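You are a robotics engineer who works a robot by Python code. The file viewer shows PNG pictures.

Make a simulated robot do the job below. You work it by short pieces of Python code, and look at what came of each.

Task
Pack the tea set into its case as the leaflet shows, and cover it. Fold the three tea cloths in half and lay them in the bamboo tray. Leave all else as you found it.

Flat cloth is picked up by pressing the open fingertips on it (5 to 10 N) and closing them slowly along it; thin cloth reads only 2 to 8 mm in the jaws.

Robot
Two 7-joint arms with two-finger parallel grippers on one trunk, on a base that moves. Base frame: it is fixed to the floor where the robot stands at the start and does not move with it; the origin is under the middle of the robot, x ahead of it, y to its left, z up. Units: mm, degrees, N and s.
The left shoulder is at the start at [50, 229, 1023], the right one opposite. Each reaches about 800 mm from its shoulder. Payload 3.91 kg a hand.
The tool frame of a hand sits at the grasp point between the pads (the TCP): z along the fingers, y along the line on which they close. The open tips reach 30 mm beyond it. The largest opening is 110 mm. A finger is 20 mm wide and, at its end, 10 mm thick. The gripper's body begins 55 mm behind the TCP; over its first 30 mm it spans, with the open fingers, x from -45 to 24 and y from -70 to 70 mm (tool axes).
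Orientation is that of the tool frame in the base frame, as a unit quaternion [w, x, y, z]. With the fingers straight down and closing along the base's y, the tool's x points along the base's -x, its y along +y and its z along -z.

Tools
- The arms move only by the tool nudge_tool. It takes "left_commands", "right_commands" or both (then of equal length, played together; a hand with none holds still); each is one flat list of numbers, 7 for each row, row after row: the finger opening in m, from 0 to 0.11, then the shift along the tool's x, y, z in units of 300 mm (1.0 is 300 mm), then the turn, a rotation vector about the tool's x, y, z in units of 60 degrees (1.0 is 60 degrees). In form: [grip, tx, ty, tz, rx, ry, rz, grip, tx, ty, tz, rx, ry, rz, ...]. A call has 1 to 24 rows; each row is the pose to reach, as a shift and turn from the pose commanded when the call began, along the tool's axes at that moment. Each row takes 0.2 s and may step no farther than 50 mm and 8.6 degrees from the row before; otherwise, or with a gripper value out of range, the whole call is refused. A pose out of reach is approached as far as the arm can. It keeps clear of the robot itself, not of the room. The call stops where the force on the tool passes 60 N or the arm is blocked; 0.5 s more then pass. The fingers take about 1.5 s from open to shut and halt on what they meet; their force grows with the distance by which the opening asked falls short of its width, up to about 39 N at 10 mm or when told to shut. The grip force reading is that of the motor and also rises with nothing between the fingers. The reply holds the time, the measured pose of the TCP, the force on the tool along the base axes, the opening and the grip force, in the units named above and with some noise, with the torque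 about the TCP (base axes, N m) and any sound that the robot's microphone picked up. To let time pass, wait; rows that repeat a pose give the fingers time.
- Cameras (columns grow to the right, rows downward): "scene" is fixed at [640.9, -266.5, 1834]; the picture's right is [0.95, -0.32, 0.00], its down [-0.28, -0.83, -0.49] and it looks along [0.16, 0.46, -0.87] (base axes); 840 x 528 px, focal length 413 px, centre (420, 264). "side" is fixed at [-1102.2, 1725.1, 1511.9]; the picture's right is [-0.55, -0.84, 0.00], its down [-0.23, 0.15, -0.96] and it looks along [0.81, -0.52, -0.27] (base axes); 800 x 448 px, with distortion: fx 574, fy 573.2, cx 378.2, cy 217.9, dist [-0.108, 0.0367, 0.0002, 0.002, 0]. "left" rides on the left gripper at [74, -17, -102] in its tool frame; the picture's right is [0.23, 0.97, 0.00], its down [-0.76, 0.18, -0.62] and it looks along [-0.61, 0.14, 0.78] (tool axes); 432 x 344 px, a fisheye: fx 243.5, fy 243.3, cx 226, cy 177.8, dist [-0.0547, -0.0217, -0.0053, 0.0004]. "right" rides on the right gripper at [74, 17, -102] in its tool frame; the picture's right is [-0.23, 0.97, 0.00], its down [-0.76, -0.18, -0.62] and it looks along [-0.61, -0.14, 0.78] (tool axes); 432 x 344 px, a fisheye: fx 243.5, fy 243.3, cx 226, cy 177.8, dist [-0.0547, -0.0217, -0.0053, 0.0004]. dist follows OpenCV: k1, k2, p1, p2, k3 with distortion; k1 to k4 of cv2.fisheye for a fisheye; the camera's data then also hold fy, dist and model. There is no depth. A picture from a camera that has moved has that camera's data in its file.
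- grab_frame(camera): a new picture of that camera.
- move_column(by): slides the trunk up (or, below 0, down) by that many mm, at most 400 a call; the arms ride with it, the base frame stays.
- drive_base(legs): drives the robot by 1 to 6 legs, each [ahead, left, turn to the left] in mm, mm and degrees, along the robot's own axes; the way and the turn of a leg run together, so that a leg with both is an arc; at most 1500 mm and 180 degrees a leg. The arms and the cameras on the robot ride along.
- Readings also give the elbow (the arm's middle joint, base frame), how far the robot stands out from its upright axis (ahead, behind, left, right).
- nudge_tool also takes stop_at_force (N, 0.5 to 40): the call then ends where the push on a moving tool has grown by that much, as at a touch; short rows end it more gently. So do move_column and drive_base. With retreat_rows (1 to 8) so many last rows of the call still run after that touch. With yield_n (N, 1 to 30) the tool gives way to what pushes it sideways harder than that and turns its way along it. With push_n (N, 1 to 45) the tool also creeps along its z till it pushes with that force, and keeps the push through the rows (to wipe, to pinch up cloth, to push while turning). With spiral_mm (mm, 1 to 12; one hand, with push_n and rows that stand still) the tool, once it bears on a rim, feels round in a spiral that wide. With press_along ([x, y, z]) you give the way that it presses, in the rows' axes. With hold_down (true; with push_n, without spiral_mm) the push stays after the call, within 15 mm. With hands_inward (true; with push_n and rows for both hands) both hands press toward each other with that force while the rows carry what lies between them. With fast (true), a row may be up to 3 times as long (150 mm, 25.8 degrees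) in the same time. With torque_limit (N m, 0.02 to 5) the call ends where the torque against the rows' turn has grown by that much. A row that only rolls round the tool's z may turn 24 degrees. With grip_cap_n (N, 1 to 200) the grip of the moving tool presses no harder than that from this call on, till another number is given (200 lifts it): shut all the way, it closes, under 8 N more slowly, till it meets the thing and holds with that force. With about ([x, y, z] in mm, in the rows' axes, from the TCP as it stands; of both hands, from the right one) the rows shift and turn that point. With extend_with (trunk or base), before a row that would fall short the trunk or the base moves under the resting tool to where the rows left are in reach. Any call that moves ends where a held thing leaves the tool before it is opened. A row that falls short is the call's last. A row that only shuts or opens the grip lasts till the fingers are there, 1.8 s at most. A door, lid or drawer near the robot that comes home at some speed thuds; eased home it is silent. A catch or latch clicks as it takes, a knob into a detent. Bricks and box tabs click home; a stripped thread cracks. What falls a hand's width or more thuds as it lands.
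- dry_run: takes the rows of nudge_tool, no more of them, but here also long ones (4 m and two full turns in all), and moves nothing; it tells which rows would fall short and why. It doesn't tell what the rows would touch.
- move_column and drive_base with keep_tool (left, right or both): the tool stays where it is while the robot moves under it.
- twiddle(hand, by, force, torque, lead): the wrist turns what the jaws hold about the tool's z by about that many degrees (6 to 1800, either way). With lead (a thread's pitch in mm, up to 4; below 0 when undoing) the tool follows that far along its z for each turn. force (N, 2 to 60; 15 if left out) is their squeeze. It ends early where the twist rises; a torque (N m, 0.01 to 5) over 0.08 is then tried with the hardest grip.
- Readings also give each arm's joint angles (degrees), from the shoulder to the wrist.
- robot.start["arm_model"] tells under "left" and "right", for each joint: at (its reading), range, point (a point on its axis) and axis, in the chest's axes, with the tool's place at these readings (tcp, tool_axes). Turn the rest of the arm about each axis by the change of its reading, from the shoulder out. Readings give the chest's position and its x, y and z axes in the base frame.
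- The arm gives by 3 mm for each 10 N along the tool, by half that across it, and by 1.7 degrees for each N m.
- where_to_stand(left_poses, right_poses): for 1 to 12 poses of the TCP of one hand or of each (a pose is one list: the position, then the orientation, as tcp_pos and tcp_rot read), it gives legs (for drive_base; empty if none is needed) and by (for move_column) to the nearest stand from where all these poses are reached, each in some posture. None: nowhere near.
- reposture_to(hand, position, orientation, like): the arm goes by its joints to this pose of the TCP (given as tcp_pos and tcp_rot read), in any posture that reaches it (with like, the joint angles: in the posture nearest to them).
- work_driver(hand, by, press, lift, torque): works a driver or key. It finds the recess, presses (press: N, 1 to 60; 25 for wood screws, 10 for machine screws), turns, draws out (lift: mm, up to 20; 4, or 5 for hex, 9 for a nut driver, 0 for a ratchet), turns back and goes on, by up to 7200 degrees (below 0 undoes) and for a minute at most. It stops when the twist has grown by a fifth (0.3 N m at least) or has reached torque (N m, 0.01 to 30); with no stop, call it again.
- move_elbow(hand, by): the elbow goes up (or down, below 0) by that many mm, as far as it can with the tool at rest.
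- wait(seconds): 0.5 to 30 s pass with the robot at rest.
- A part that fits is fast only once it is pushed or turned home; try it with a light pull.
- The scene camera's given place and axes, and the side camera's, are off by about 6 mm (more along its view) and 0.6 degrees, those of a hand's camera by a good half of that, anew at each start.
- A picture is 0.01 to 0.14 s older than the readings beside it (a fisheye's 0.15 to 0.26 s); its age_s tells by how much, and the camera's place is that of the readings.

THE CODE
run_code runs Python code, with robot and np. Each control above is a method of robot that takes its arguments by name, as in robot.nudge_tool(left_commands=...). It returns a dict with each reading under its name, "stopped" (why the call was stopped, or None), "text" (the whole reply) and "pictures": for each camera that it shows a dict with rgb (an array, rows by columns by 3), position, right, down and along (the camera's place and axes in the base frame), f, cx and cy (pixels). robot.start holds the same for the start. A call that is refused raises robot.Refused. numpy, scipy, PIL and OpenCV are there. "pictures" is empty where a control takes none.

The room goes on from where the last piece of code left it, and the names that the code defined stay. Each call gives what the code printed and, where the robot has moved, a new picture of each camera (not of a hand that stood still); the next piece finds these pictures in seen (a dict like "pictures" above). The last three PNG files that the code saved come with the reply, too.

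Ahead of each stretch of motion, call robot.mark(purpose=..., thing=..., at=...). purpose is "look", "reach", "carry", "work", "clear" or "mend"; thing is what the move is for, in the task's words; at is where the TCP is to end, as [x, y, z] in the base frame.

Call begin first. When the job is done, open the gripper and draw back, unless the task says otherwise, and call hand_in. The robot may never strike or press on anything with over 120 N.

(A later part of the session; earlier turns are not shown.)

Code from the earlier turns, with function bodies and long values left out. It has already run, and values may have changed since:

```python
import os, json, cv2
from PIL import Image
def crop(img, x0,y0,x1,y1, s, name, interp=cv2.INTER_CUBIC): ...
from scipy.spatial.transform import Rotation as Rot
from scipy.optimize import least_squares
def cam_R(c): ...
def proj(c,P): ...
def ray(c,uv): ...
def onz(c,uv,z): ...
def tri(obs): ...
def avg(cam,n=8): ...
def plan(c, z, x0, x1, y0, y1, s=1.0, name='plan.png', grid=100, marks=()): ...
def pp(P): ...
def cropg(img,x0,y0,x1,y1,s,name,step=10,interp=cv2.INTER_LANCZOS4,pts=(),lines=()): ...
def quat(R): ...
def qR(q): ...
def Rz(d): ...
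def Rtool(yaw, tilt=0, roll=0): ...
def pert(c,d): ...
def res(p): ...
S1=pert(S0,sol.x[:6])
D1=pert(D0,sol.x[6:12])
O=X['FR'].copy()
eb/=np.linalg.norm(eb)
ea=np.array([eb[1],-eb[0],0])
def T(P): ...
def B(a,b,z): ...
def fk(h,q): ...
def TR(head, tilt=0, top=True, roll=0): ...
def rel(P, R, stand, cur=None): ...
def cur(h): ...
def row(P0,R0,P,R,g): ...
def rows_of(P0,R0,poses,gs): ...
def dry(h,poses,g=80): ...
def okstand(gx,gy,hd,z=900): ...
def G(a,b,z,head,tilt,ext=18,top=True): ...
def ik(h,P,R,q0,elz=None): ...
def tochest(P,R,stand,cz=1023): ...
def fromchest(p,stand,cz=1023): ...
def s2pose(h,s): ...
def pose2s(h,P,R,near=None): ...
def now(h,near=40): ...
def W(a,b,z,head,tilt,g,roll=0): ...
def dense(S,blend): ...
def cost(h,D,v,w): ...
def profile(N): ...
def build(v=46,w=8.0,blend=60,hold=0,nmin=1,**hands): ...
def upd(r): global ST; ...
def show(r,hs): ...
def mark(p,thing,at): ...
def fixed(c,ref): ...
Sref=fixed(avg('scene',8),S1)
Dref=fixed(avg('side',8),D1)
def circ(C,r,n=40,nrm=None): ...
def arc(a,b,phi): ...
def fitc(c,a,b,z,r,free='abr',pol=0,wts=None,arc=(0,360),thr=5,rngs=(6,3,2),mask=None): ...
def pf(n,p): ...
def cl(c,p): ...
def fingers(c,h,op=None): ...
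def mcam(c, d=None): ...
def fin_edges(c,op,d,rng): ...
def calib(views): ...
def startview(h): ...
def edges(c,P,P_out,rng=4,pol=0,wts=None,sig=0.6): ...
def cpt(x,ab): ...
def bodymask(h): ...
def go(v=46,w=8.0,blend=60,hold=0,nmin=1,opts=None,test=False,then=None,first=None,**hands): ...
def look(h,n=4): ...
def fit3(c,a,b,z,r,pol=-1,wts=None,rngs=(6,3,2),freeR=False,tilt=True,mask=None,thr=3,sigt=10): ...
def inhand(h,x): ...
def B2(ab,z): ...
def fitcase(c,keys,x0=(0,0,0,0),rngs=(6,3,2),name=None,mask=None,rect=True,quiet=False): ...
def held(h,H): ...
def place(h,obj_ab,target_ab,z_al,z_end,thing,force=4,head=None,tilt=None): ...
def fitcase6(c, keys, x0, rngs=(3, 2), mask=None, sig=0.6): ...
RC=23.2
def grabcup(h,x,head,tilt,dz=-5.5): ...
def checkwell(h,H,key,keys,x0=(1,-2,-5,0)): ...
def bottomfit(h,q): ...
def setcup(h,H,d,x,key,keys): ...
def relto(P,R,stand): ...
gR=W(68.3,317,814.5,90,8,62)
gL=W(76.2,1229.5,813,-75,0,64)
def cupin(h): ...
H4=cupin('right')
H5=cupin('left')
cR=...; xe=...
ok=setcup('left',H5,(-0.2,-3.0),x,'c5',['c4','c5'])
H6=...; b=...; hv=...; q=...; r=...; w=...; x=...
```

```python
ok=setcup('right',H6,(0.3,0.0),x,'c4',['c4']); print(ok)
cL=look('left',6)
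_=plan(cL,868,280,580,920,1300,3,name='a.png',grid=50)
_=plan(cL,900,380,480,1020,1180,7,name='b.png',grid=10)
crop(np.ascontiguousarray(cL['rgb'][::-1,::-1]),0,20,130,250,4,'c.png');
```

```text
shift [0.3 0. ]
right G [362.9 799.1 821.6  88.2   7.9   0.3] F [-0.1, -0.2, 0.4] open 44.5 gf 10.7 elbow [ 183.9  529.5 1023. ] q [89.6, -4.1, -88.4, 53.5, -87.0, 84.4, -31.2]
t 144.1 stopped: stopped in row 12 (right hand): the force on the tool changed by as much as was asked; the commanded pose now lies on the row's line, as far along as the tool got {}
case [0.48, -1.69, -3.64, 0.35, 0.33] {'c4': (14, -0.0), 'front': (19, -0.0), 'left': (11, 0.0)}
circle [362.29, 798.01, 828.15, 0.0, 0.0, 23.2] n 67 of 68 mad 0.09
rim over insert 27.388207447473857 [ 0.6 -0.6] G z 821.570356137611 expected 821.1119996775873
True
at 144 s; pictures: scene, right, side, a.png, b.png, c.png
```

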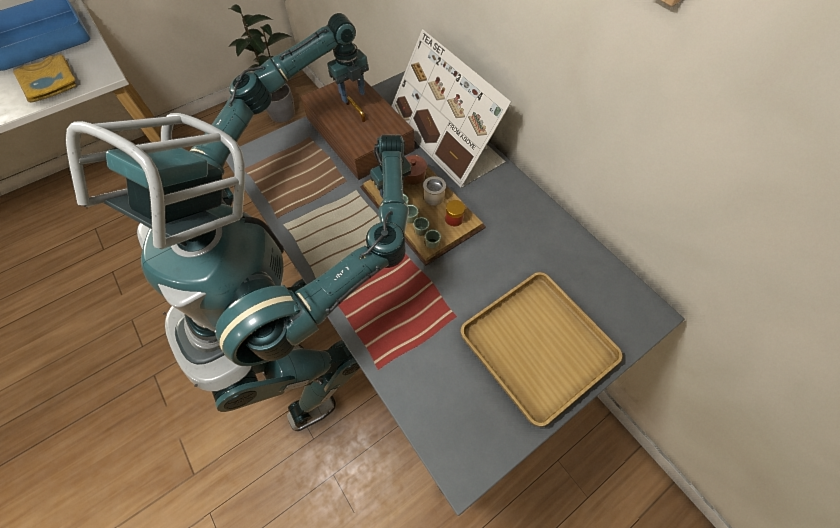

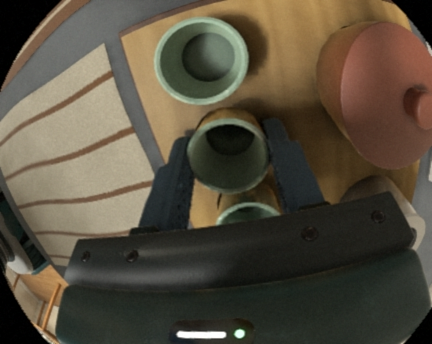

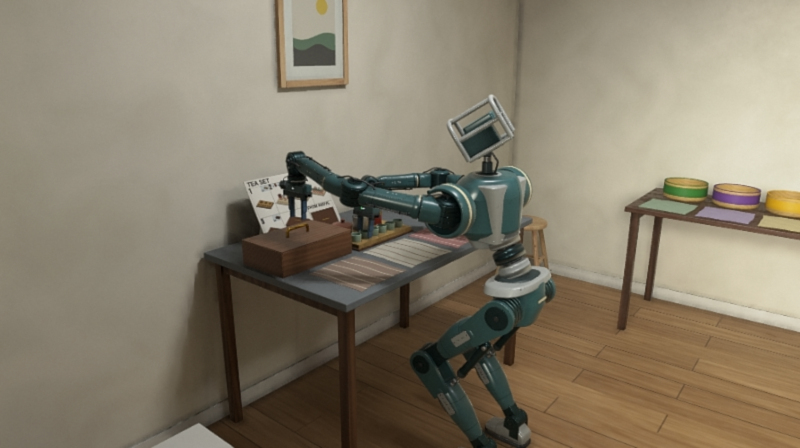

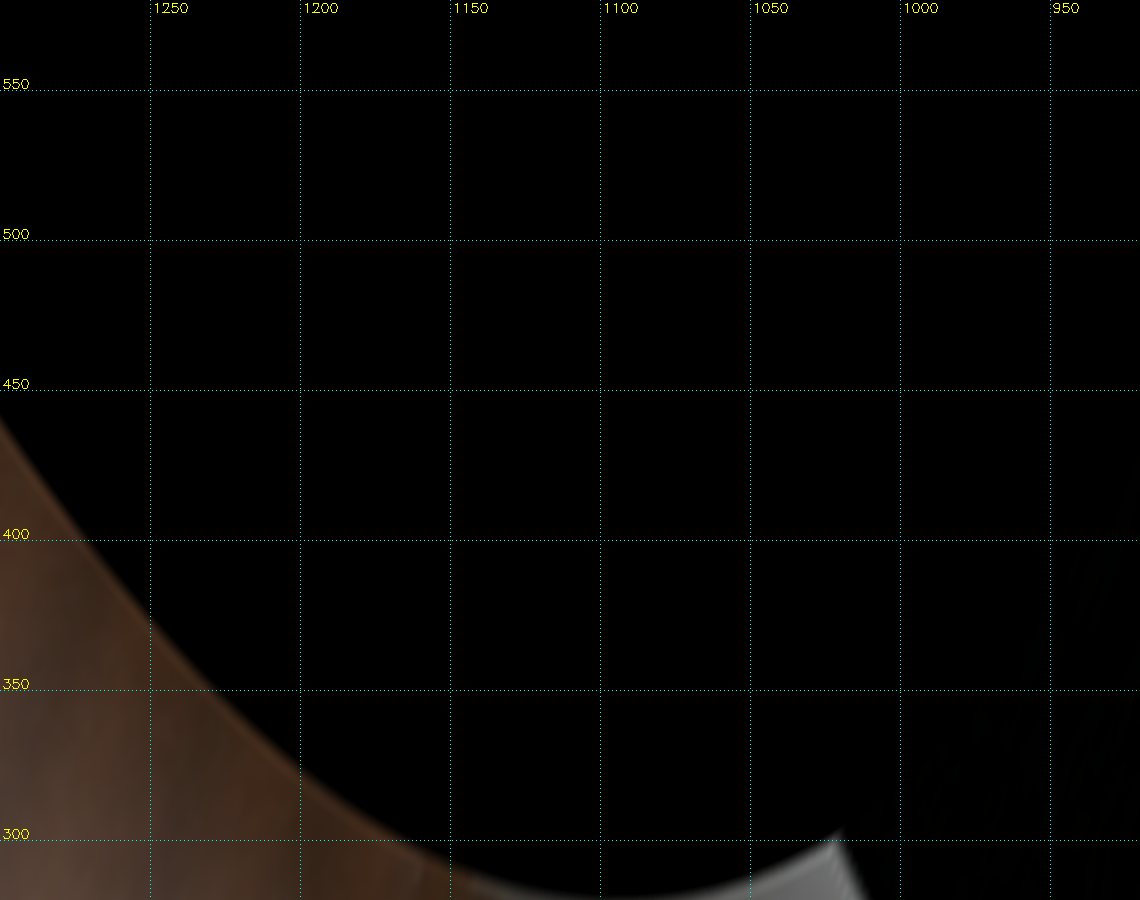

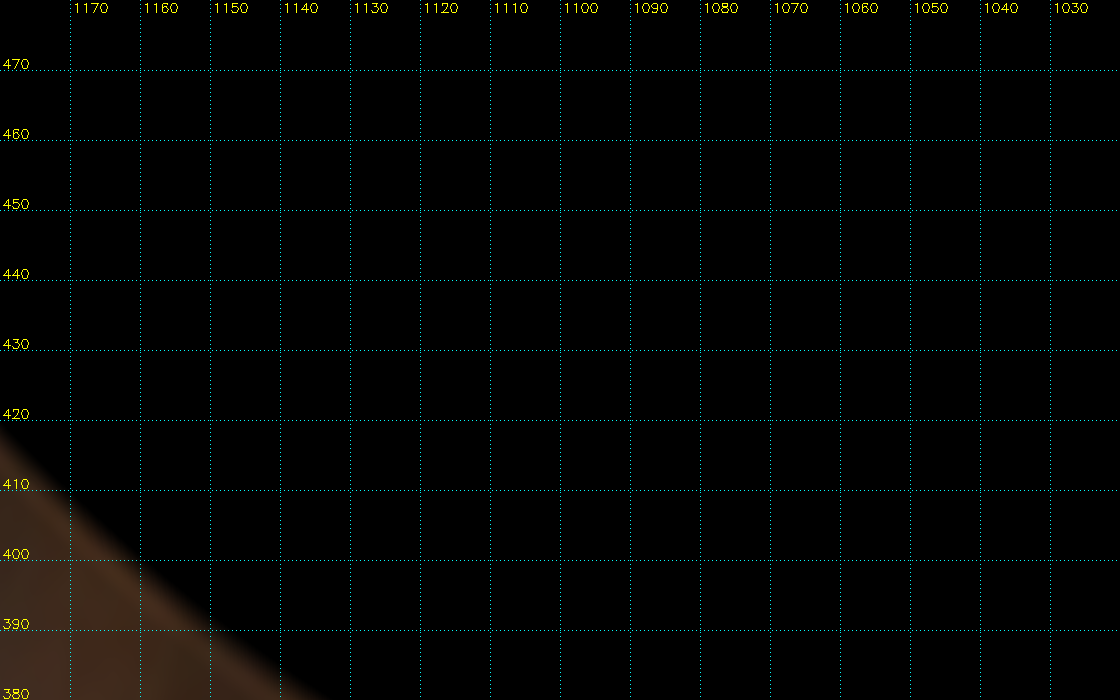

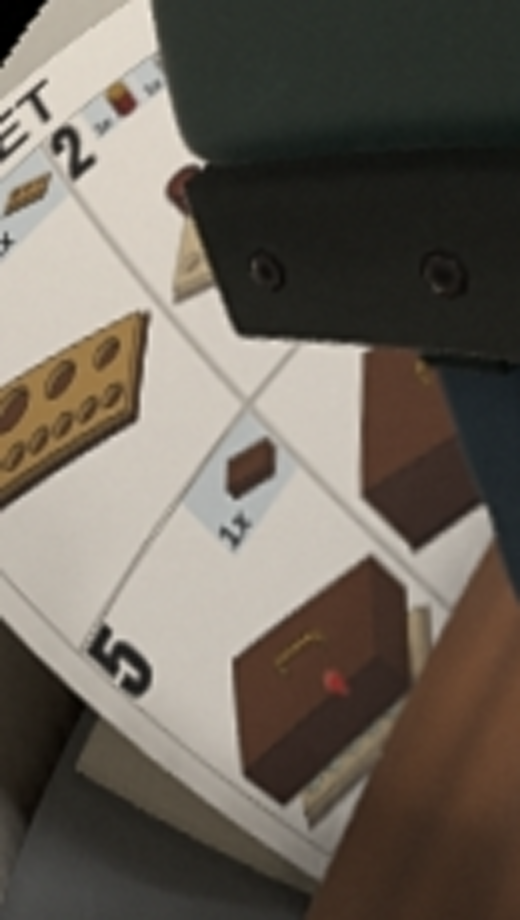

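```python
def tplan(c,z,a0,a1,b0,b1,s=1.0,name='plan.png',grid=50,marks=(),lines=(),gain=1.0):
    Wd=int((b1-b0)*s); Hh=int((a1-a0)*s); jj,ii=np.meshgrid(np.arange(Wd),np.arange(Hh))
    uv=proj(c,B2(np.c_[(a1-ii/s).ravel(),(b1-jj/s).ravel()],z)).astype(np.float32)
    im=cv2.remap(c['rgb'],uv[:,0].reshape(Hh,Wd),uv[:,1].reshape(Hh,Wd),cv2.INTER_CUBIC); raw=im.copy()
    im=np.clip(im*float(gain),0,255).astype(np.uint8); f=lambda a,b:(int(round((b1-b)*s)),int(round((a1-a)*s)))
    if grid:
        for a in range(int(np.ceil(a0/grid)*grid),int(a1),grid):
            i=f(a,0)[1]; im[i:i+1,::5]=(0,255,255); cv2.putText(im,str(a),(2,i-2),0,0.45,(255,255,0),1)
        for b in range(int(np.ceil(b0/grid)*grid),int(b1),grid):
            j=f(0,b)[0]; im[::5,j:j+1]=(0,255,255); cv2.putText(im,str(b),(j+2,12),0,0.45,(255,255,0),1)
    for m in marks: cv2.drawMarker(im,f(*m[:2]),(255,0,255),0,12,1)
    for L in lines: cv2.polylines(im,[np.array([f(*p[:2]) for p in L],np.int32)],False,(255,0,255),1,cv2.LINE_AA)
    if name: Image.fromarray(im).save(name)
    return im
tplan(cL,868,280,580,920,1300,3,name='a.png',gain=1.5)
tplan(cL,900,380,480,1020,1180,7,name='b.png',grid=10,gain=1.5)
def fitline(c,A,C,out,n=40,pol=0,wts=None,rngs=(8,3),thr=2,z=None):
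    A=np.array(A,float); C=np.array(C,float); z=A[2]; out=np.array(out,float)
    for rng in rngs:
        P=np.linspace(A,C,n); e,s=edges(c,B2(P[:,:2],z),B2(P[:,:2]+out,z),rng,pol,wts); ok=s>thr
        if 'hand' in c: ok&=bodymask(c['hand'])(e)
        Q=T(onz(c,e[ok],z))[:,:2]; t=(Q-A[:2])@(C-A)[:2]/np.sum((C-A)[:2]**2); d=(Q-A[:2])@out-t*((C-A)[:2]@out)
        so=least_squares(lambda y:y[0]*(1-t)+y[1]*t-d,[np.median(d)]*2,loss='cauchy',f_scale=0.4)
        A[:2]+=out*so.x[0]; C[:2]+=out*so.x[1]
    return A,C,int((abs(so.fun)<0.6).sum()),float(np.median(abs(so.fun)))
for z in (868,871):
    print(fitline(cL,(321,1000,z),(321,1190,z),(-1,0))); print(fitline(cL,(543,1000,z),(543,1190,z),(1,0)))
```

```text
(array([ 320.7, 1000. ,  868. ]), array([ 321.5, 1190. ,  868. ]), 31, 0.19489331298508547)
(array([ 542.5, 1000. ,  868. ]), array([ 544.9, 1190. ,  868. ]), 28, 0.2971424725133375)
(array([ 322.3, 1000. ,  871. ]), array([ 322.8, 1190. ,  871. ]), 30, 0.13993799457530898)
(array([ 540.4, 1000. ,  871. ]), array([ 542.9, 1190. ,  871. ]), 26, 0.2994270747789294)
at 144 s; pictures: a.png, b.png
```

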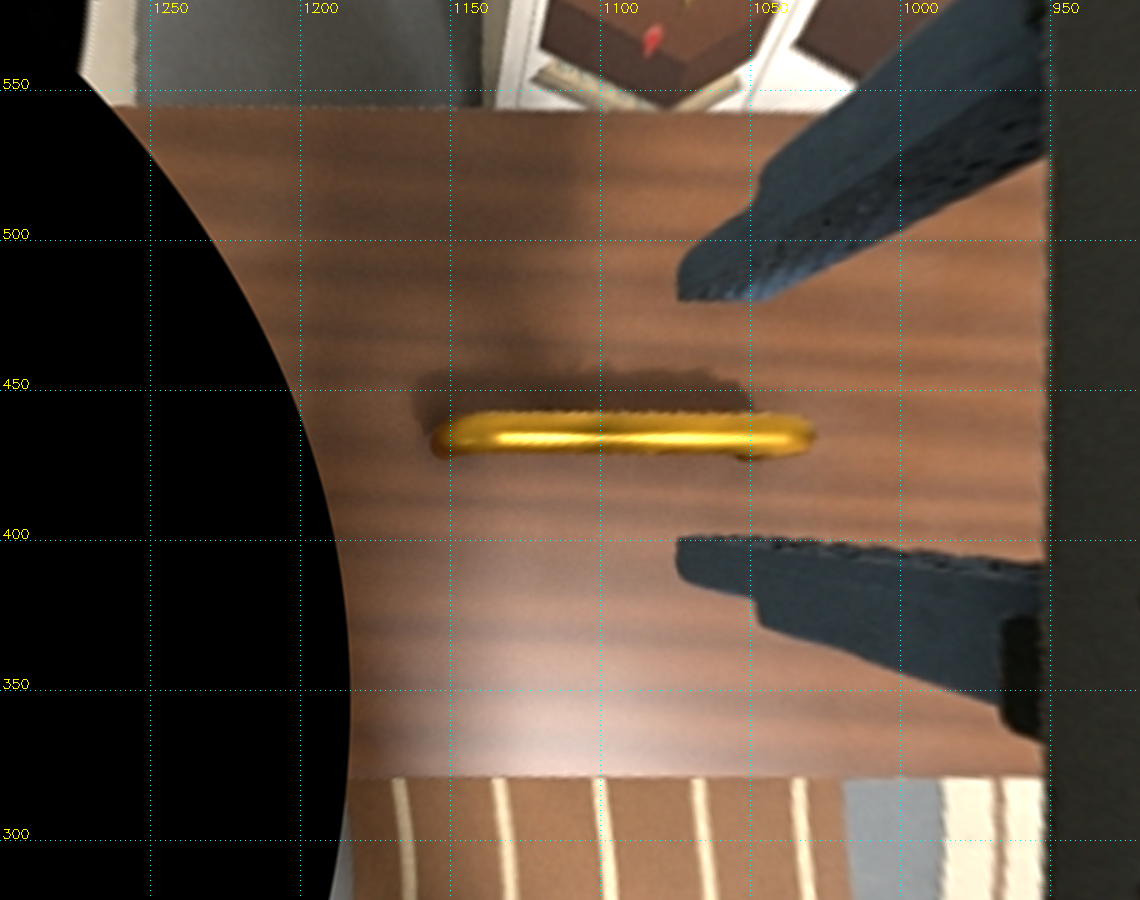

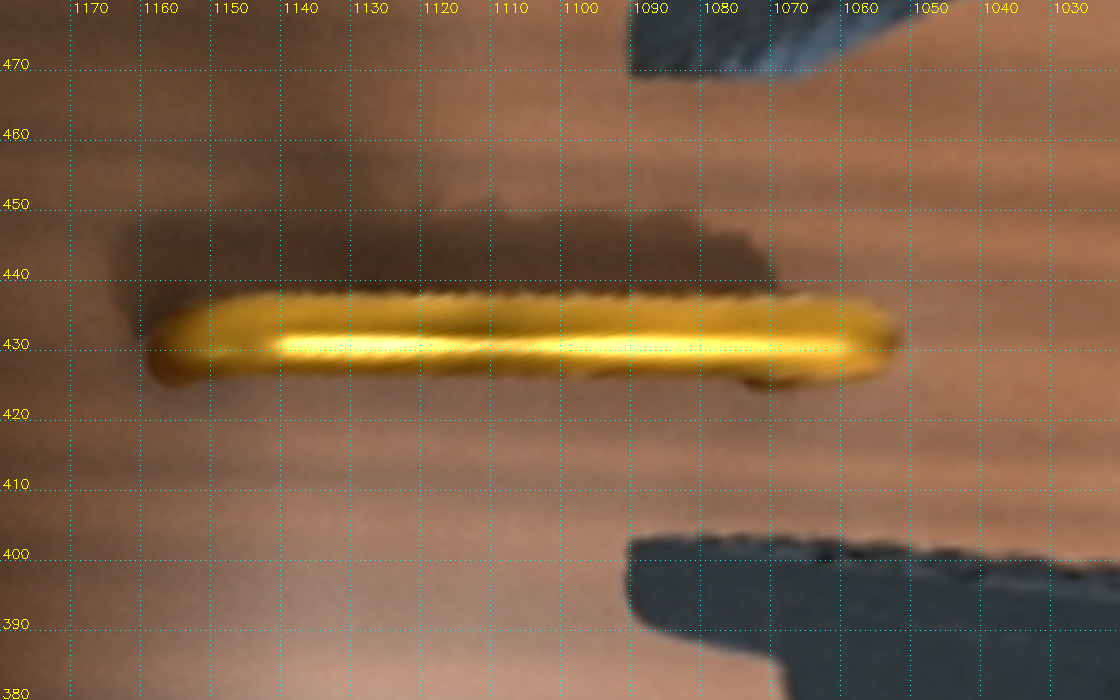

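```python
s=now('right'); g=W(432.2,1101.5,893,-90.4,0,40)
mark('reach','cover',s2pose('left',g)[0])
r=go(v=40,blend=40,hold=1,first=dict(right=58),right=[W(s[0]-2,s[1]-6,888,88,8,58),W(170,610,900,90,0,50)],left=[W(432.2,1101.5,925,-90.4,0,44),g],then=dict(left=0),opts=dict(grip_cap_n=200))
cL=look('left',6); cR=look('right',6); xRc=fitcase(cR,[],(2,-1,-4,0),name='a.png')
for z in (868.5,):
    print(fitline(cL,(321,1020,z),(321,1170,z),(-1,0))); print(fitline(cL,(543,1020,z),(543,1170,z),(1,0)))
tplan(cL,868.5,280,580,920,1300,3,name='b.png',gain=1.5);
```

```text
right G [168.3 610.8 898.8  89.6   0.1  -0.3] F [0.1, 0.0, 0.0] open 50.5 gf 0.0 elbow [ 129.9  314.6 1066. ] q [98.7, 37.4, -82.4, 123.0, -77.3, 96.8, -3.1]
left G [ 431.8 1101.8  893.   -90.5   -0.3    0. ] F [-1.3, -0.3, -0.1] open 11.6 gf 38.9 elbow [ 136.1 1119.1 1050.9] q [95.5, 37.7, -83.7, 44.8, 85.9, -99.8, -83.2]
t 147.7 stopped: None {}
Traceback (most recent call last):
  File "code58", line 4, in <module>
    cL=look('left',6); cR=look('right',6); xRc=fitcase(cR,[],(2,-1,-4,0),name='a.png')
                                               ~~~~~~~^^^^^^^^^^^^^^^^^^^^^^^^^^^^^^^^
  File "code27", line 32, in fitcase
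    so=least_squares(f,np.r_[x[:4],0.35],loss='cauchy',f_scale=0.4 if rng<5 else 1.5); x=so.x
  File "code27", line 31, in <lambda>
    f=lambda y: np.r_[np.concatenate(list(parts(y).values())),(y[4]-0.35)*3,y[3]*1.0]
                      ~~~~~~~~~~~~~~^^^^^^^^^^^^^^^^^^^^^^^^^
ValueError: need at least one array to concatenate
at 148 s; pictures: scene, right, left, side
```

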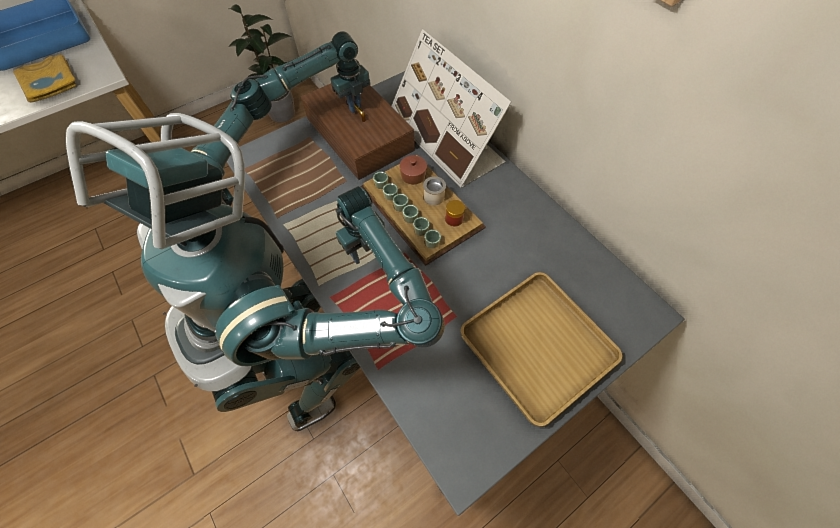

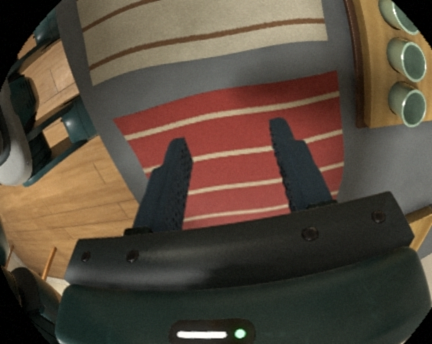

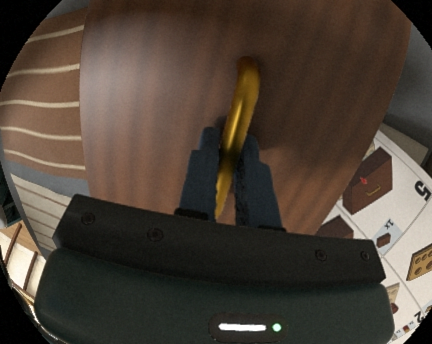

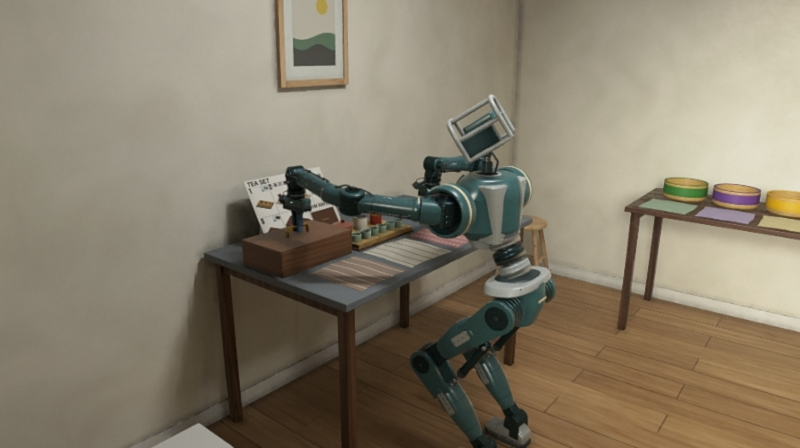

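```python
Sn=fixed(avg('scene',8),S1)
xS=fitcase(Sn,[],rngs=(3,2)); fitcase(Sref,[],rngs=(3,2))
cropg(Sn['rgb'],350,140,495,270,8,'a.png',step=0)
tplan(cL,868.5,280,580,920,1300,3,name='b.png',gain=1.5)
print(fitline(cL,(321,1020,868.5),(321,1170,868.5),(-1,0))); print(fitline(cL,(543,1020,868.5),(543,1170,868.5),(1,0)))
print('scene, cover top edges'); z=876
for A,C,o in [((319,935,z),(319,1270,z),(-1,0)),((540.5,935,z),(540.5,1270,z),(1,0)),((325,1281,z),(535,1281,z),(0,1)),((325,927.5,z),(535,927.5,z),(0,-1)),((318,935,781.5),(318,1270,781.5),(-1,0)),((325,928,781.5),(535,928,781.5),(0,-1))]:
    print(fitline(Sref,A,C,o,rngs=(2.5,1.5),thr=1))
print('plate and insert')
for A,C,o in [((308,550,781.5),(308,890,781.5),(-1,0)),((312,543,781.5),(525,543,781.5),(0,-1)),((314.5,555,804.4),(314.5,885,804.4),(-1,0)),((320,549,804.4),(520,549,804.4),(0,-1)),((524.4,555,804.4),(524.4,885,804.4),(1,0)),((320,889.5,804.4),(520,889.5,804.4),(0,1))]:
    print(fitline(Sref,A,C,o,rngs=(2.5,1.5),thr=1))
cropg(cR['rgb'],320,0,432,150,7,'c.png',step=10);
```

```text
Traceback (most recent call last):
  File "code59", line 2, in <module>
    xS=fitcase(Sn,[],rngs=(3,2)); fitcase(Sref,[],rngs=(3,2))
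  File "code27", line 32, in fitcase
    so=least_squares(f,np.r_[x[:4],0.35],loss='cauchy',f_scale=0.4 if rng<5 else 1.5); x=so.x
  File "code27", line 31, in <lambda>
    f=lambda y: np.r_[np.concatenate(list(parts(y).values())),(y[4]-0.35)*3,y[3]*1.0]
                      ~~~~~~~~~~~~~~^^^^^^^^^^^^^^^^^^^^^^^^^
ValueError: need at least one array to concatenate
at 148 s; pictures: none, as the robot has not moved
```

```python
cropg(Sn['rgb'],350,140,495,270,8,'a.png',step=0)
tplan(cL,868.5,280,580,920,1300,3,name='b.png',gain=1.5)
print(fitline(cL,(321,1020,868.5),(321,1170,868.5),(-1,0))); print(fitline(cL,(543,1020,868.5),(543,1170,868.5),(1,0)))
print('scene, cover top edges'); z=876
for A,C,o in [((319,935,z),(319,1270,z),(-1,0)),((540.5,935,z),(540.5,1270,z),(1,0)),((325,1281,z),(535,1281,z),(0,1)),((325,927.5,z),(535,927.5,z),(0,-1)),((318,935,781.5),(318,1270,781.5),(-1,0)),((325,928,781.5),(535,928,781.5),(0,-1))]:
    print(fitline(Sref,A,C,o,rngs=(2.5,1.5),thr=1))
print('plate and insert')
for A,C,o in [((308,550,781.5),(308,890,781.5),(-1,0)),((312,543,781.5),(525,543,781.5),(0,-1)),((314.5,555,804.4),(314.5,885,804.4),(-1,0)),((320,549,804.4),(520,549,804.4),(0,-1)),((524.4,555,804.4),(524.4,885,804.4),(1,0)),((320,889.5,804.4),(520,889.5,804.4),(0,1))]:
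    print(fitline(Sref,A,C,o,rngs=(2.5,1.5),thr=1)); print('   now',fitline(Sn,A,C,o,rngs=(2.5,1.5),thr=1))
cropg(cR['rgb'],320,0,432,150,7,'c.png',step=10);
```

```text
(array([ 322. , 1020. ,  868.5]), array([ 322.2, 1170. ,  868.5]), 28, 0.20893613330083016)
(array([ 542.5, 1020. ,  868.5]), array([ 544. , 1170. ,  868.5]), 34, 0.19651552033434805)
scene, cover top edges
(array([326.3, 935. , 876. ]), array([ 317.4, 1270. ,  876. ]), 10, 1.522559131636454)
(array([541.8, 935. , 876. ]), array([ 541.6, 1270. ,  876. ]), 25, 0.2779164039917767)
(array([ 325., 1284.,  876.]), array([ 535. , 1282.2,  876. ]), 32, 0.2824671260736683)
(array([325. , 928.7, 876. ]), array([535. , 928.3, 876. ]), 16, 0.6429420571211507)
(array([317.3, 935. , 781.5]), array([ 317.8, 1270. ,  781.5]), 37, 0.2311783205118923)
(array([325. , 928.1, 781.5]), array([535. , 927.2, 781.5]), 39, 0.18877820775189397)
plate and insert
(array([305.3, 550. , 781.5]), array([305.8, 890. , 781.5]), 38, 0.12726514922674503)
   now (array([305.6, 550. , 781.5]), array([305.3, 890. , 781.5]), 30, 0.28031715424404613)
(array([312. , 539.7, 781.5]), array([525. , 539.4, 781.5]), 40, 0.12496239053183107)
   now (array([312. , 539.7, 781.5]), array([525. , 539.5, 781.5]), 40, 0.16210857467366557)
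(array([313.9, 555. , 804.4]), array([314.1, 885. , 804.4]), 24, 0.2629762407004012)
   now (array([313.8, 555. , 804.4]), array([314.4, 885. , 804.4]), 19, 0.17490229384955253)
(array([320. , 548.3, 804.4]), array([520. , 547.8, 804.4]), 40, 0.1479070369108322)
   now (array([320. , 548.5, 804.4]), array([520. , 547.9, 804.4]), 40, 0.18702692305331478)
(array([524.9, 555. , 804.4]), array([525. , 885. , 804.4]), 40, 0.14294951934996103)
   now (array([524.9, 555. , 804.4]), array([525.3, 885. , 804.4]), 15, 0.6816102732705052)
(array([320. , 890.6, 804.4]), array([520. , 889.8, 804.4]), 40, 0.15678176693055992)
   now (array([320. , 890.6, 804.4]), array([520. , 889.8, 804.4]), 18, 0.2535624666198347)
at 148 s; pictures: a.png, b.png, c.png
```

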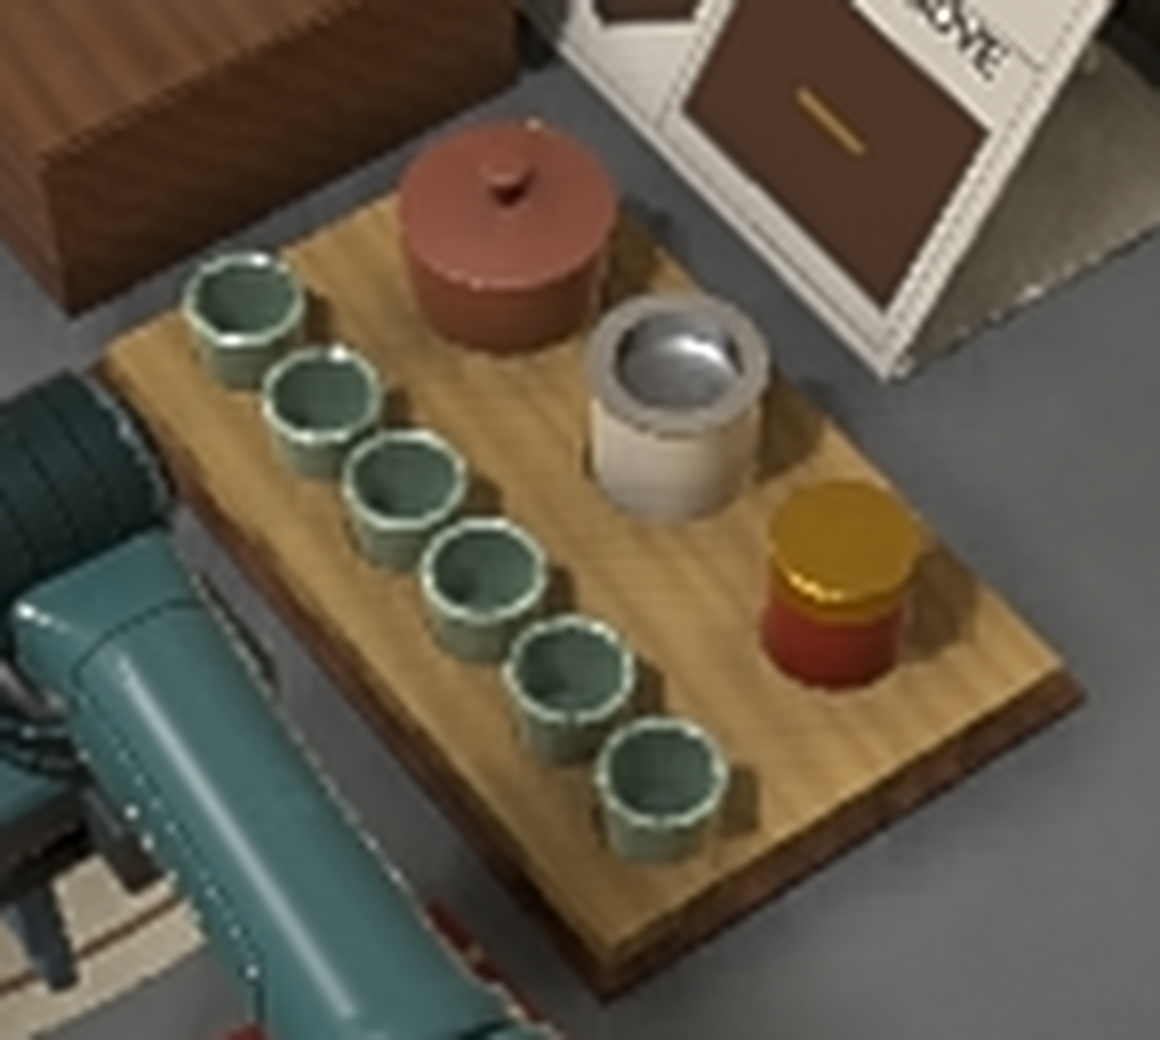

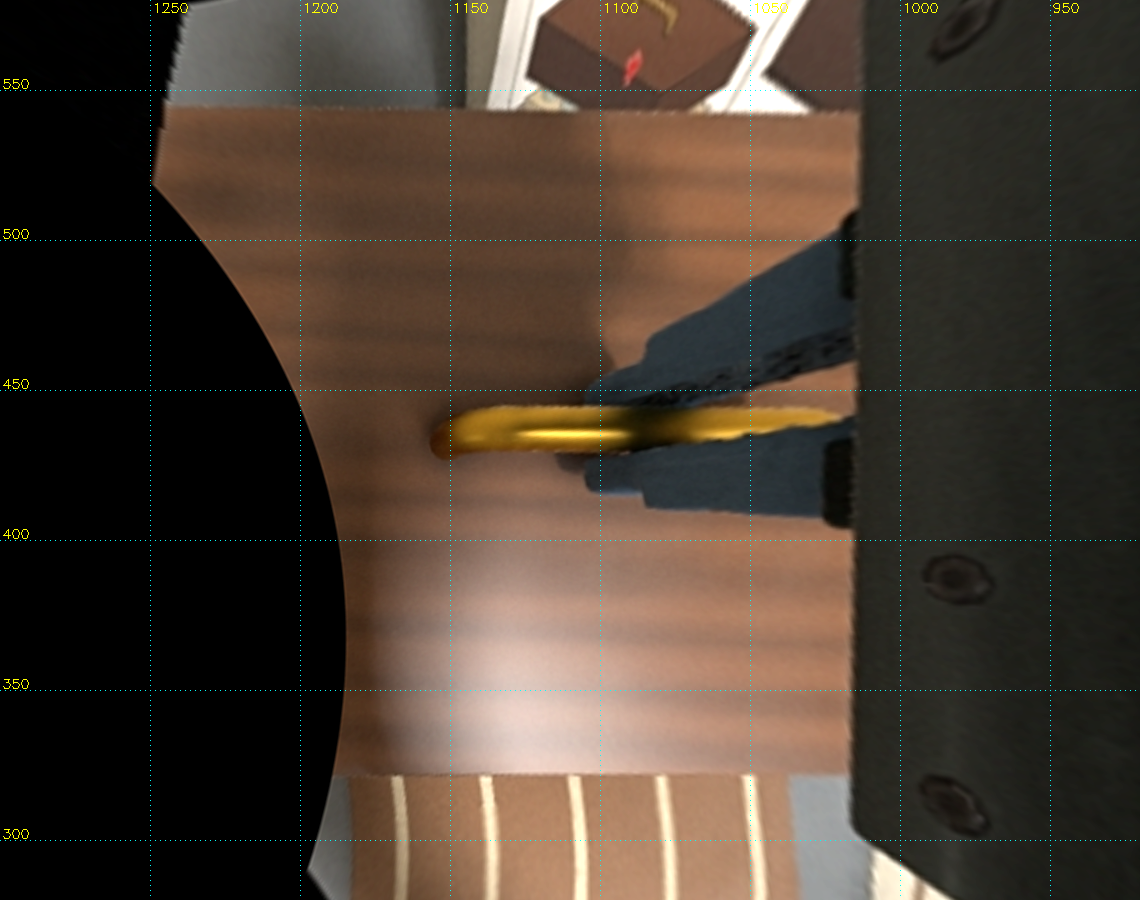

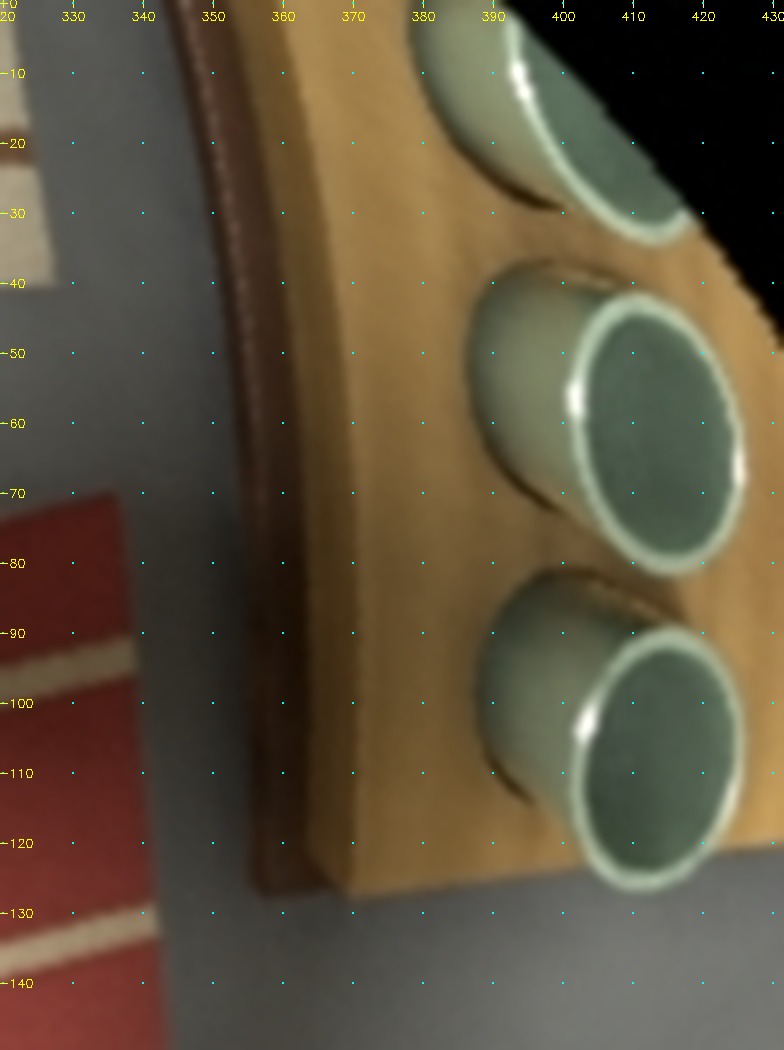

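```python
cR0=cR; cL0=cL
mark('carry','cover',G(421.7,715.5,930,-90.4,0,top=False)[0])
r=upd(robot.move_column(by=115,keep_tool='right')); show(r,['left','right']); print(r['chest position'])
s=now('left')
assert s[2]>1000 and r['left_opening']>9
r=go(v=34,w=6,blend=28,hold=1,left=[W(421.7,715.5,s[2],-90.4,0,0),W(421.7,715.5,930,-90.4,0,0)])
cL=look('left',6); cR=look('right',6); Sn=fixed(avg('scene',8),S1)
cropg(cR['rgb'],300,0,432,170,6,'a.png',step=10); cropg(Sn['rgb'],340,110,500,275,7,'b.png',step=10);
```

```text
left G [ 432.7 1102.  1007.4  -90.6   -0.3    0. ] F [-0.3, -0.1, -5.1] open 11.4 gf 38.9 elbow [ 135.8 1118.1 1167.1] q [95.8, 37.6, -84.5, 44.6, 86.4, -99.6, -83.3]
right G [168.8 611.1 897.9  89.5  -0.1  -0.4] F [0.0, 0.1, -0.1] open 50.5 gf 0.1 elbow [ 131.8  313.3 1124.1] q [86.9, 37.7, -93.5, 124.9, -95.6, 87.0, -2.5]
t 150.2 stopped: None {}
[326.9, 313.4, 1138.9]
left G [421.9 715.4 931.8 -90.6   0.2  -0.3] F [0.3, 0.1, -4.9] open 11.4 gf 39.3 elbow [ 185.8  902.1 1131.9] q [88.5, -4.3, -85.1, 37.4, 85.5, -91.9, -48.6]
t 154.1 stopped: None {}
at 154 s; pictures: scene, left, side, a.png, b.png
```

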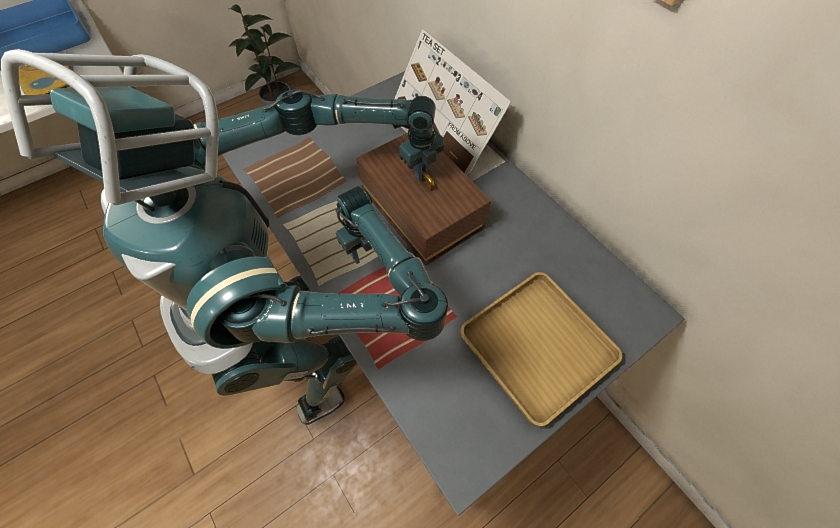

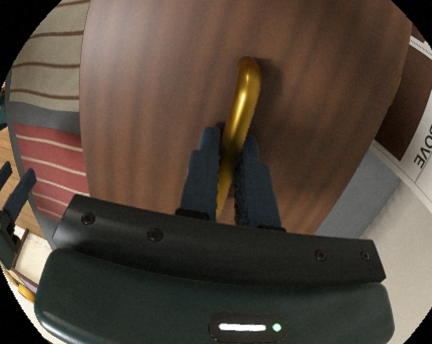

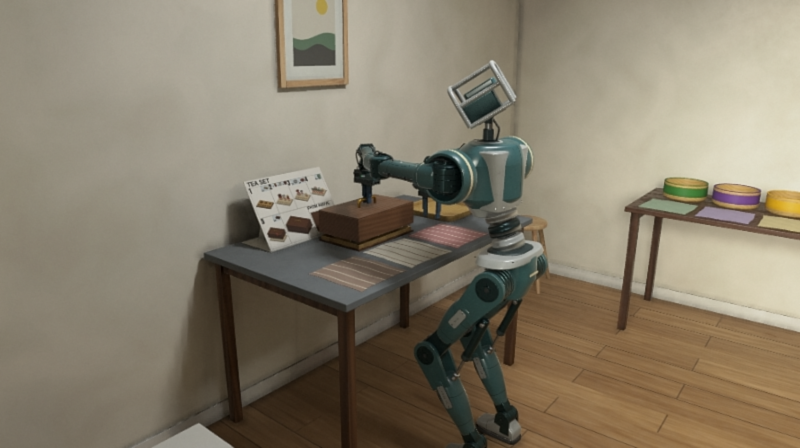

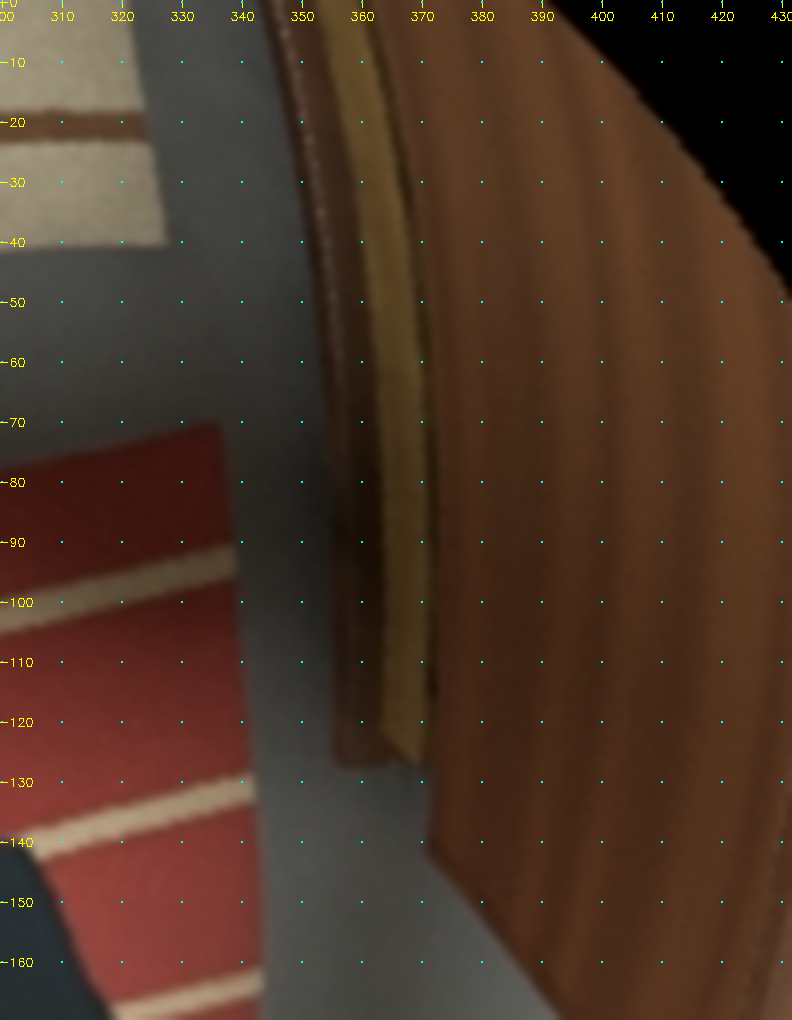

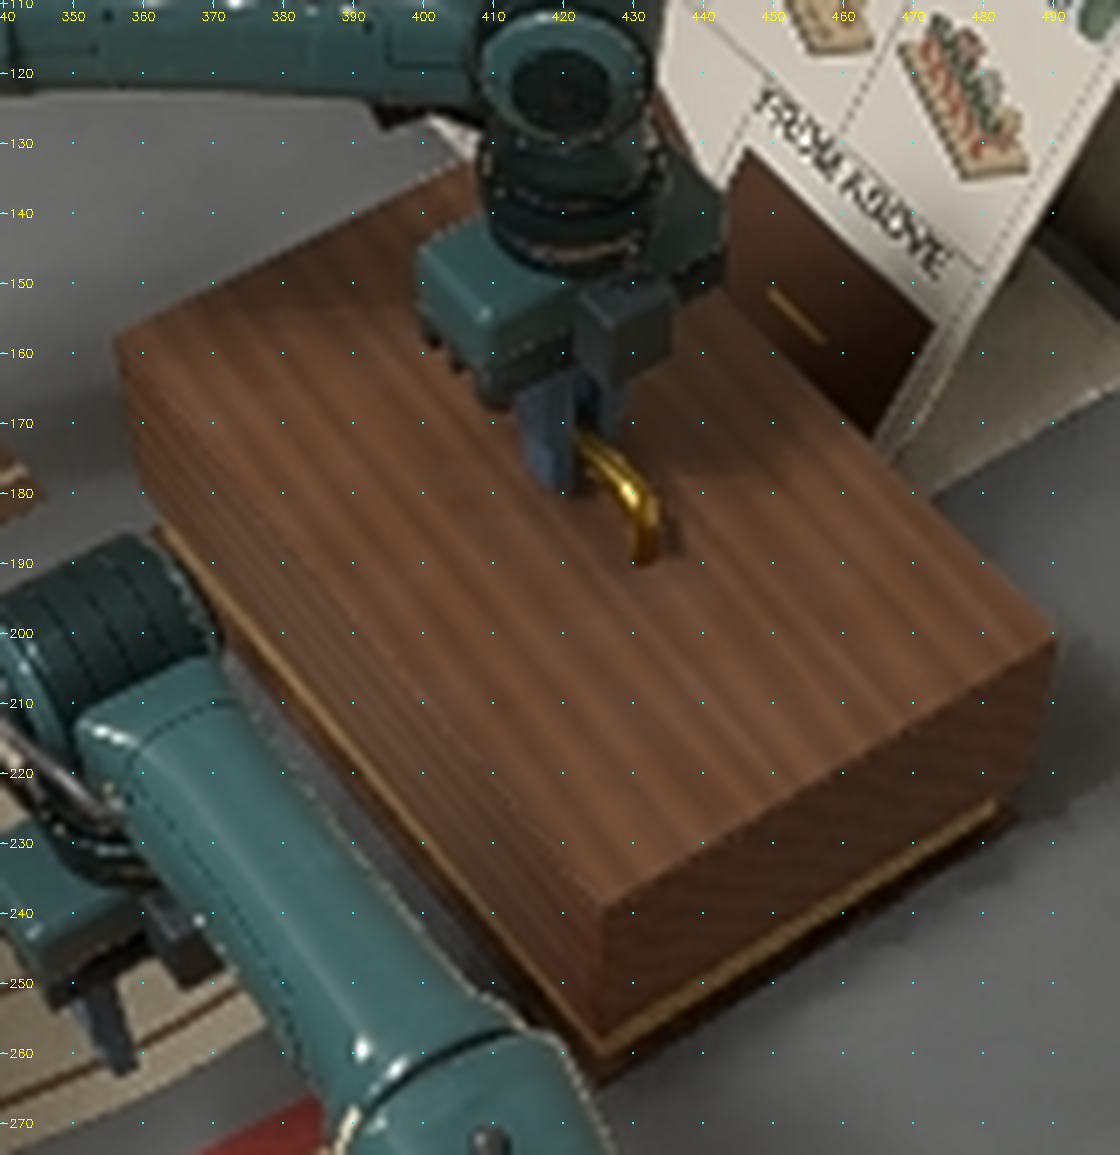

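```python
Dn=fixed(avg('side',8),D1)
MT=np.c_[ea,eb,[0,0,1]]
def boxedges(dim):
    h=np.array(dim)/2; E={}
    for sa,na in((-1,'f'),(1,'b')):
        for sz,nz in((-1,'B'),(1,'T')): E[na+nz]=(h*[sa,-1,sz],h*[sa,1,sz])
        for sb,nb in((-1,'r'),(1,'l')): E[na+nb]=(h*[sa,sb,-1],h*[sa,sb,1])
    for sb,nb in((-1,'r'),(1,'l')):
        for sz,nz in((-1,'B'),(1,'T')): E[nb+nz]=(h*[-1,sb,sz],h*[1,sb,sz])
    return E
def bw(x,P): return O+(np.array(P)@Rot.from_rotvec(np.radians(x[3:6])).as_matrix().T+x[:3])@MT.T
def collect(c,x,dim,spec,rng,thr=1.5):
    E=boxedges(dim); out={}
    for k,(t0,t1,pol,wts) in spec.items():
        A,C=E[k]; P=bw(x,A+np.linspace(t0,t1,30)[:,None]*(C-A)); u=proj(c,P)
        # push outward from the box in the picture
        ctr=bw(x,[[0,0,0]])[0]; d=P[-1]-P[0]; d/=np.linalg.norm(d); n=np.cross(d,P-c['position']); n/=np.linalg.norm(n,axis=1)[:,None]; n*=np.sign(np.sum(n*(P-ctr),1))[:,None]
        e,s=edges(c,P,P+n,rng,pol,wts); ok=s>thr
        if 'hand' in c: ok&=bodymask(c['hand'])(e)
        out[k]=e[ok]
    return out
def eres(c,x,dim,obs):
    E=boxedges(dim); r={}
    for k,e in obs.items():
        if len(e)==0: continue
        A,C=bw(x,np.array(E[k]))-c['position']; n=np.cross(A,C); n/=np.linalg.norm(n); n*=-np.sign(n@(bw(x,[[0,0,0]])[0]-c['position']))
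        r[k]=ray(c,e)@n*np.linalg.norm((A+C)/2)
    return r
def summ(r): return {k:(len(v),round(float(np.median(v)),1)) for k,v in r.items()}
RB=[1,-0.3,-0.7]
sp0=dict(lT=(.05,.95,0,None),bT=(.05,.95,0,None),rT=(.05,.95,-1,None),fB=(.05,.9,1,None),rB=(.05,.95,1,None),br=(.1,.9,1,None),fl=(.1,.9,0,None))
sd0=dict(fB=(.05,.95,1,None),lB=(.05,.5,1,None),bl=(.1,.9,1,None),bT=(.05,.95,1,None),lT=(.05,.95,-1,None),fT=(.05,.95,-1,None),fl=(.1,.9,0,None),fr=(.1,.9,1,None))
y=np.array([429.6,1105.4,828.8,0,0,0,224.2,355.4,94.5,0,0,0])
sidec=lambda c,y: pert(c,np.r_[y[9:12],0,0,0])
for rng in (2.5,1.5,1.2):
    oS=collect(Sref,y,y[6:9],sp0,rng); oD=collect(sidec(Dref,y),y,y[6:9],sd0,rng)
    f=lambda y: np.r_[np.concatenate(list(eres(Sref,y,y[6:9],oS).values())),0.7*np.concatenate(list(eres(sidec(Dref,y),y,y[6:9],oD).values())),y[3:5]*100,(y[2]-y[8]/2-781.5)*30,y[9:12]*0.5]
    y=least_squares(f,y,loss='cauchy',f_scale=0.6).x
print(np.round(y,2).tolist()); print(summ(eres(Sref,y,y[6:9],oS))); print(summ(eres(sidec(Dref,y),y,y[6:9],oD))); Y0=y; DIM=y[6:9]
Dn2=sidec(Dn,Y0)
sp1=dict(lT=(.03,.7,1,None),bT=(.02,.3,-1,RB),rT=(.05,.95,-1,None),fB=(.05,.9,1,[0.3,1,-0.3]),rB=(.05,.85,1,[0.3,1,-0.3]),br=(.1,.9,1,None),fl=(.1,.9,1,None))
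sd1=dict(fB=(.05,.95,0,None),lB=(.05,.95,0,None),bl=(.1,.9,1,None),bT=(.6,.95,1,None),lT=(.05,.95,-1,None),fT=(.05,.95,-1,None),fl=(.1,.9,0,None),fr=(.1,.9,1,None),rT=(.05,.6,1,None))
x=np.array([419.5,719.1,867.5,0,0,0.])
for rng in (2.5,1.5,1.2):
    oS=collect(Sn,x,DIM,sp1,rng); oD=collect(Dn2,x,DIM,sd1,rng)
    f=lambda x: np.r_[np.concatenate(list(eres(Sn,x,DIM,oS).values())),0.7*np.concatenate(list(eres(Dn2,x,DIM,oD).values()))]
    x=least_squares(f,x,loss='cauchy',f_scale=0.6).x
print(np.round(x,2).tolist()); print(summ(eres(Sn,x,DIM,oS))); print(summ(eres(Dn2,x,DIM,oD))); XC=x
bl=lambda c,x,dim:[proj(c,bw(x,np.linspace(A,C,20))) for A,C in boxedges(dim).values()]
cropg(Sn['rgb'],340,110,500,275,7,'a.png',step=0,lines=bl(Sn,x,DIM)); cropg(Dn['rgb'],305,185,430,260,10,'b.png',step=0,lines=bl(Dn2,x,DIM));
```

```text
[429.26, 1104.42, 829.47, -0.0, 0.0, -0.11, 223.4, 353.86, 95.95, 0.33, -0.74, 1.05]
{'lT': (30, -0.0), 'bT': (28, 0.1), 'rT': (28, 0.2), 'fB': (30, -0.0), 'rB': (30, -0.1), 'br': (15, 0.1), 'fl': (28, 0.0)}
{'fB': (30, 0.2), 'lB': (13, 0.2), 'bl': (29, -0.3), 'bT': (6, -0.8), 'lT': (30, 0.2), 'fT': (29, -0.4), 'fl': (30, 0.1), 'fr': (20, -0.1)}
[420.1, 717.6, 868.1, -0.42, 0.43, -0.35]
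{'lT': (30, 0.0), 'bT': (30, 0.1), 'rT': (30, 0.2), 'fB': (30, -0.4), 'rB': (30, -0.2), 'br': (29, -0.1), 'fl': (23, 0.5)}
{'fB': (27, 0.8), 'lB': (30, 0.8), 'bl': (21, -1.0), 'bT': (30, -0.1), 'lT': (29, -0.3), 'fl': (30, 0.3), 'fr': (30, 0.3), 'rT': (8, 1.3)}
at 154 s; pictures: a.png, b.png
```

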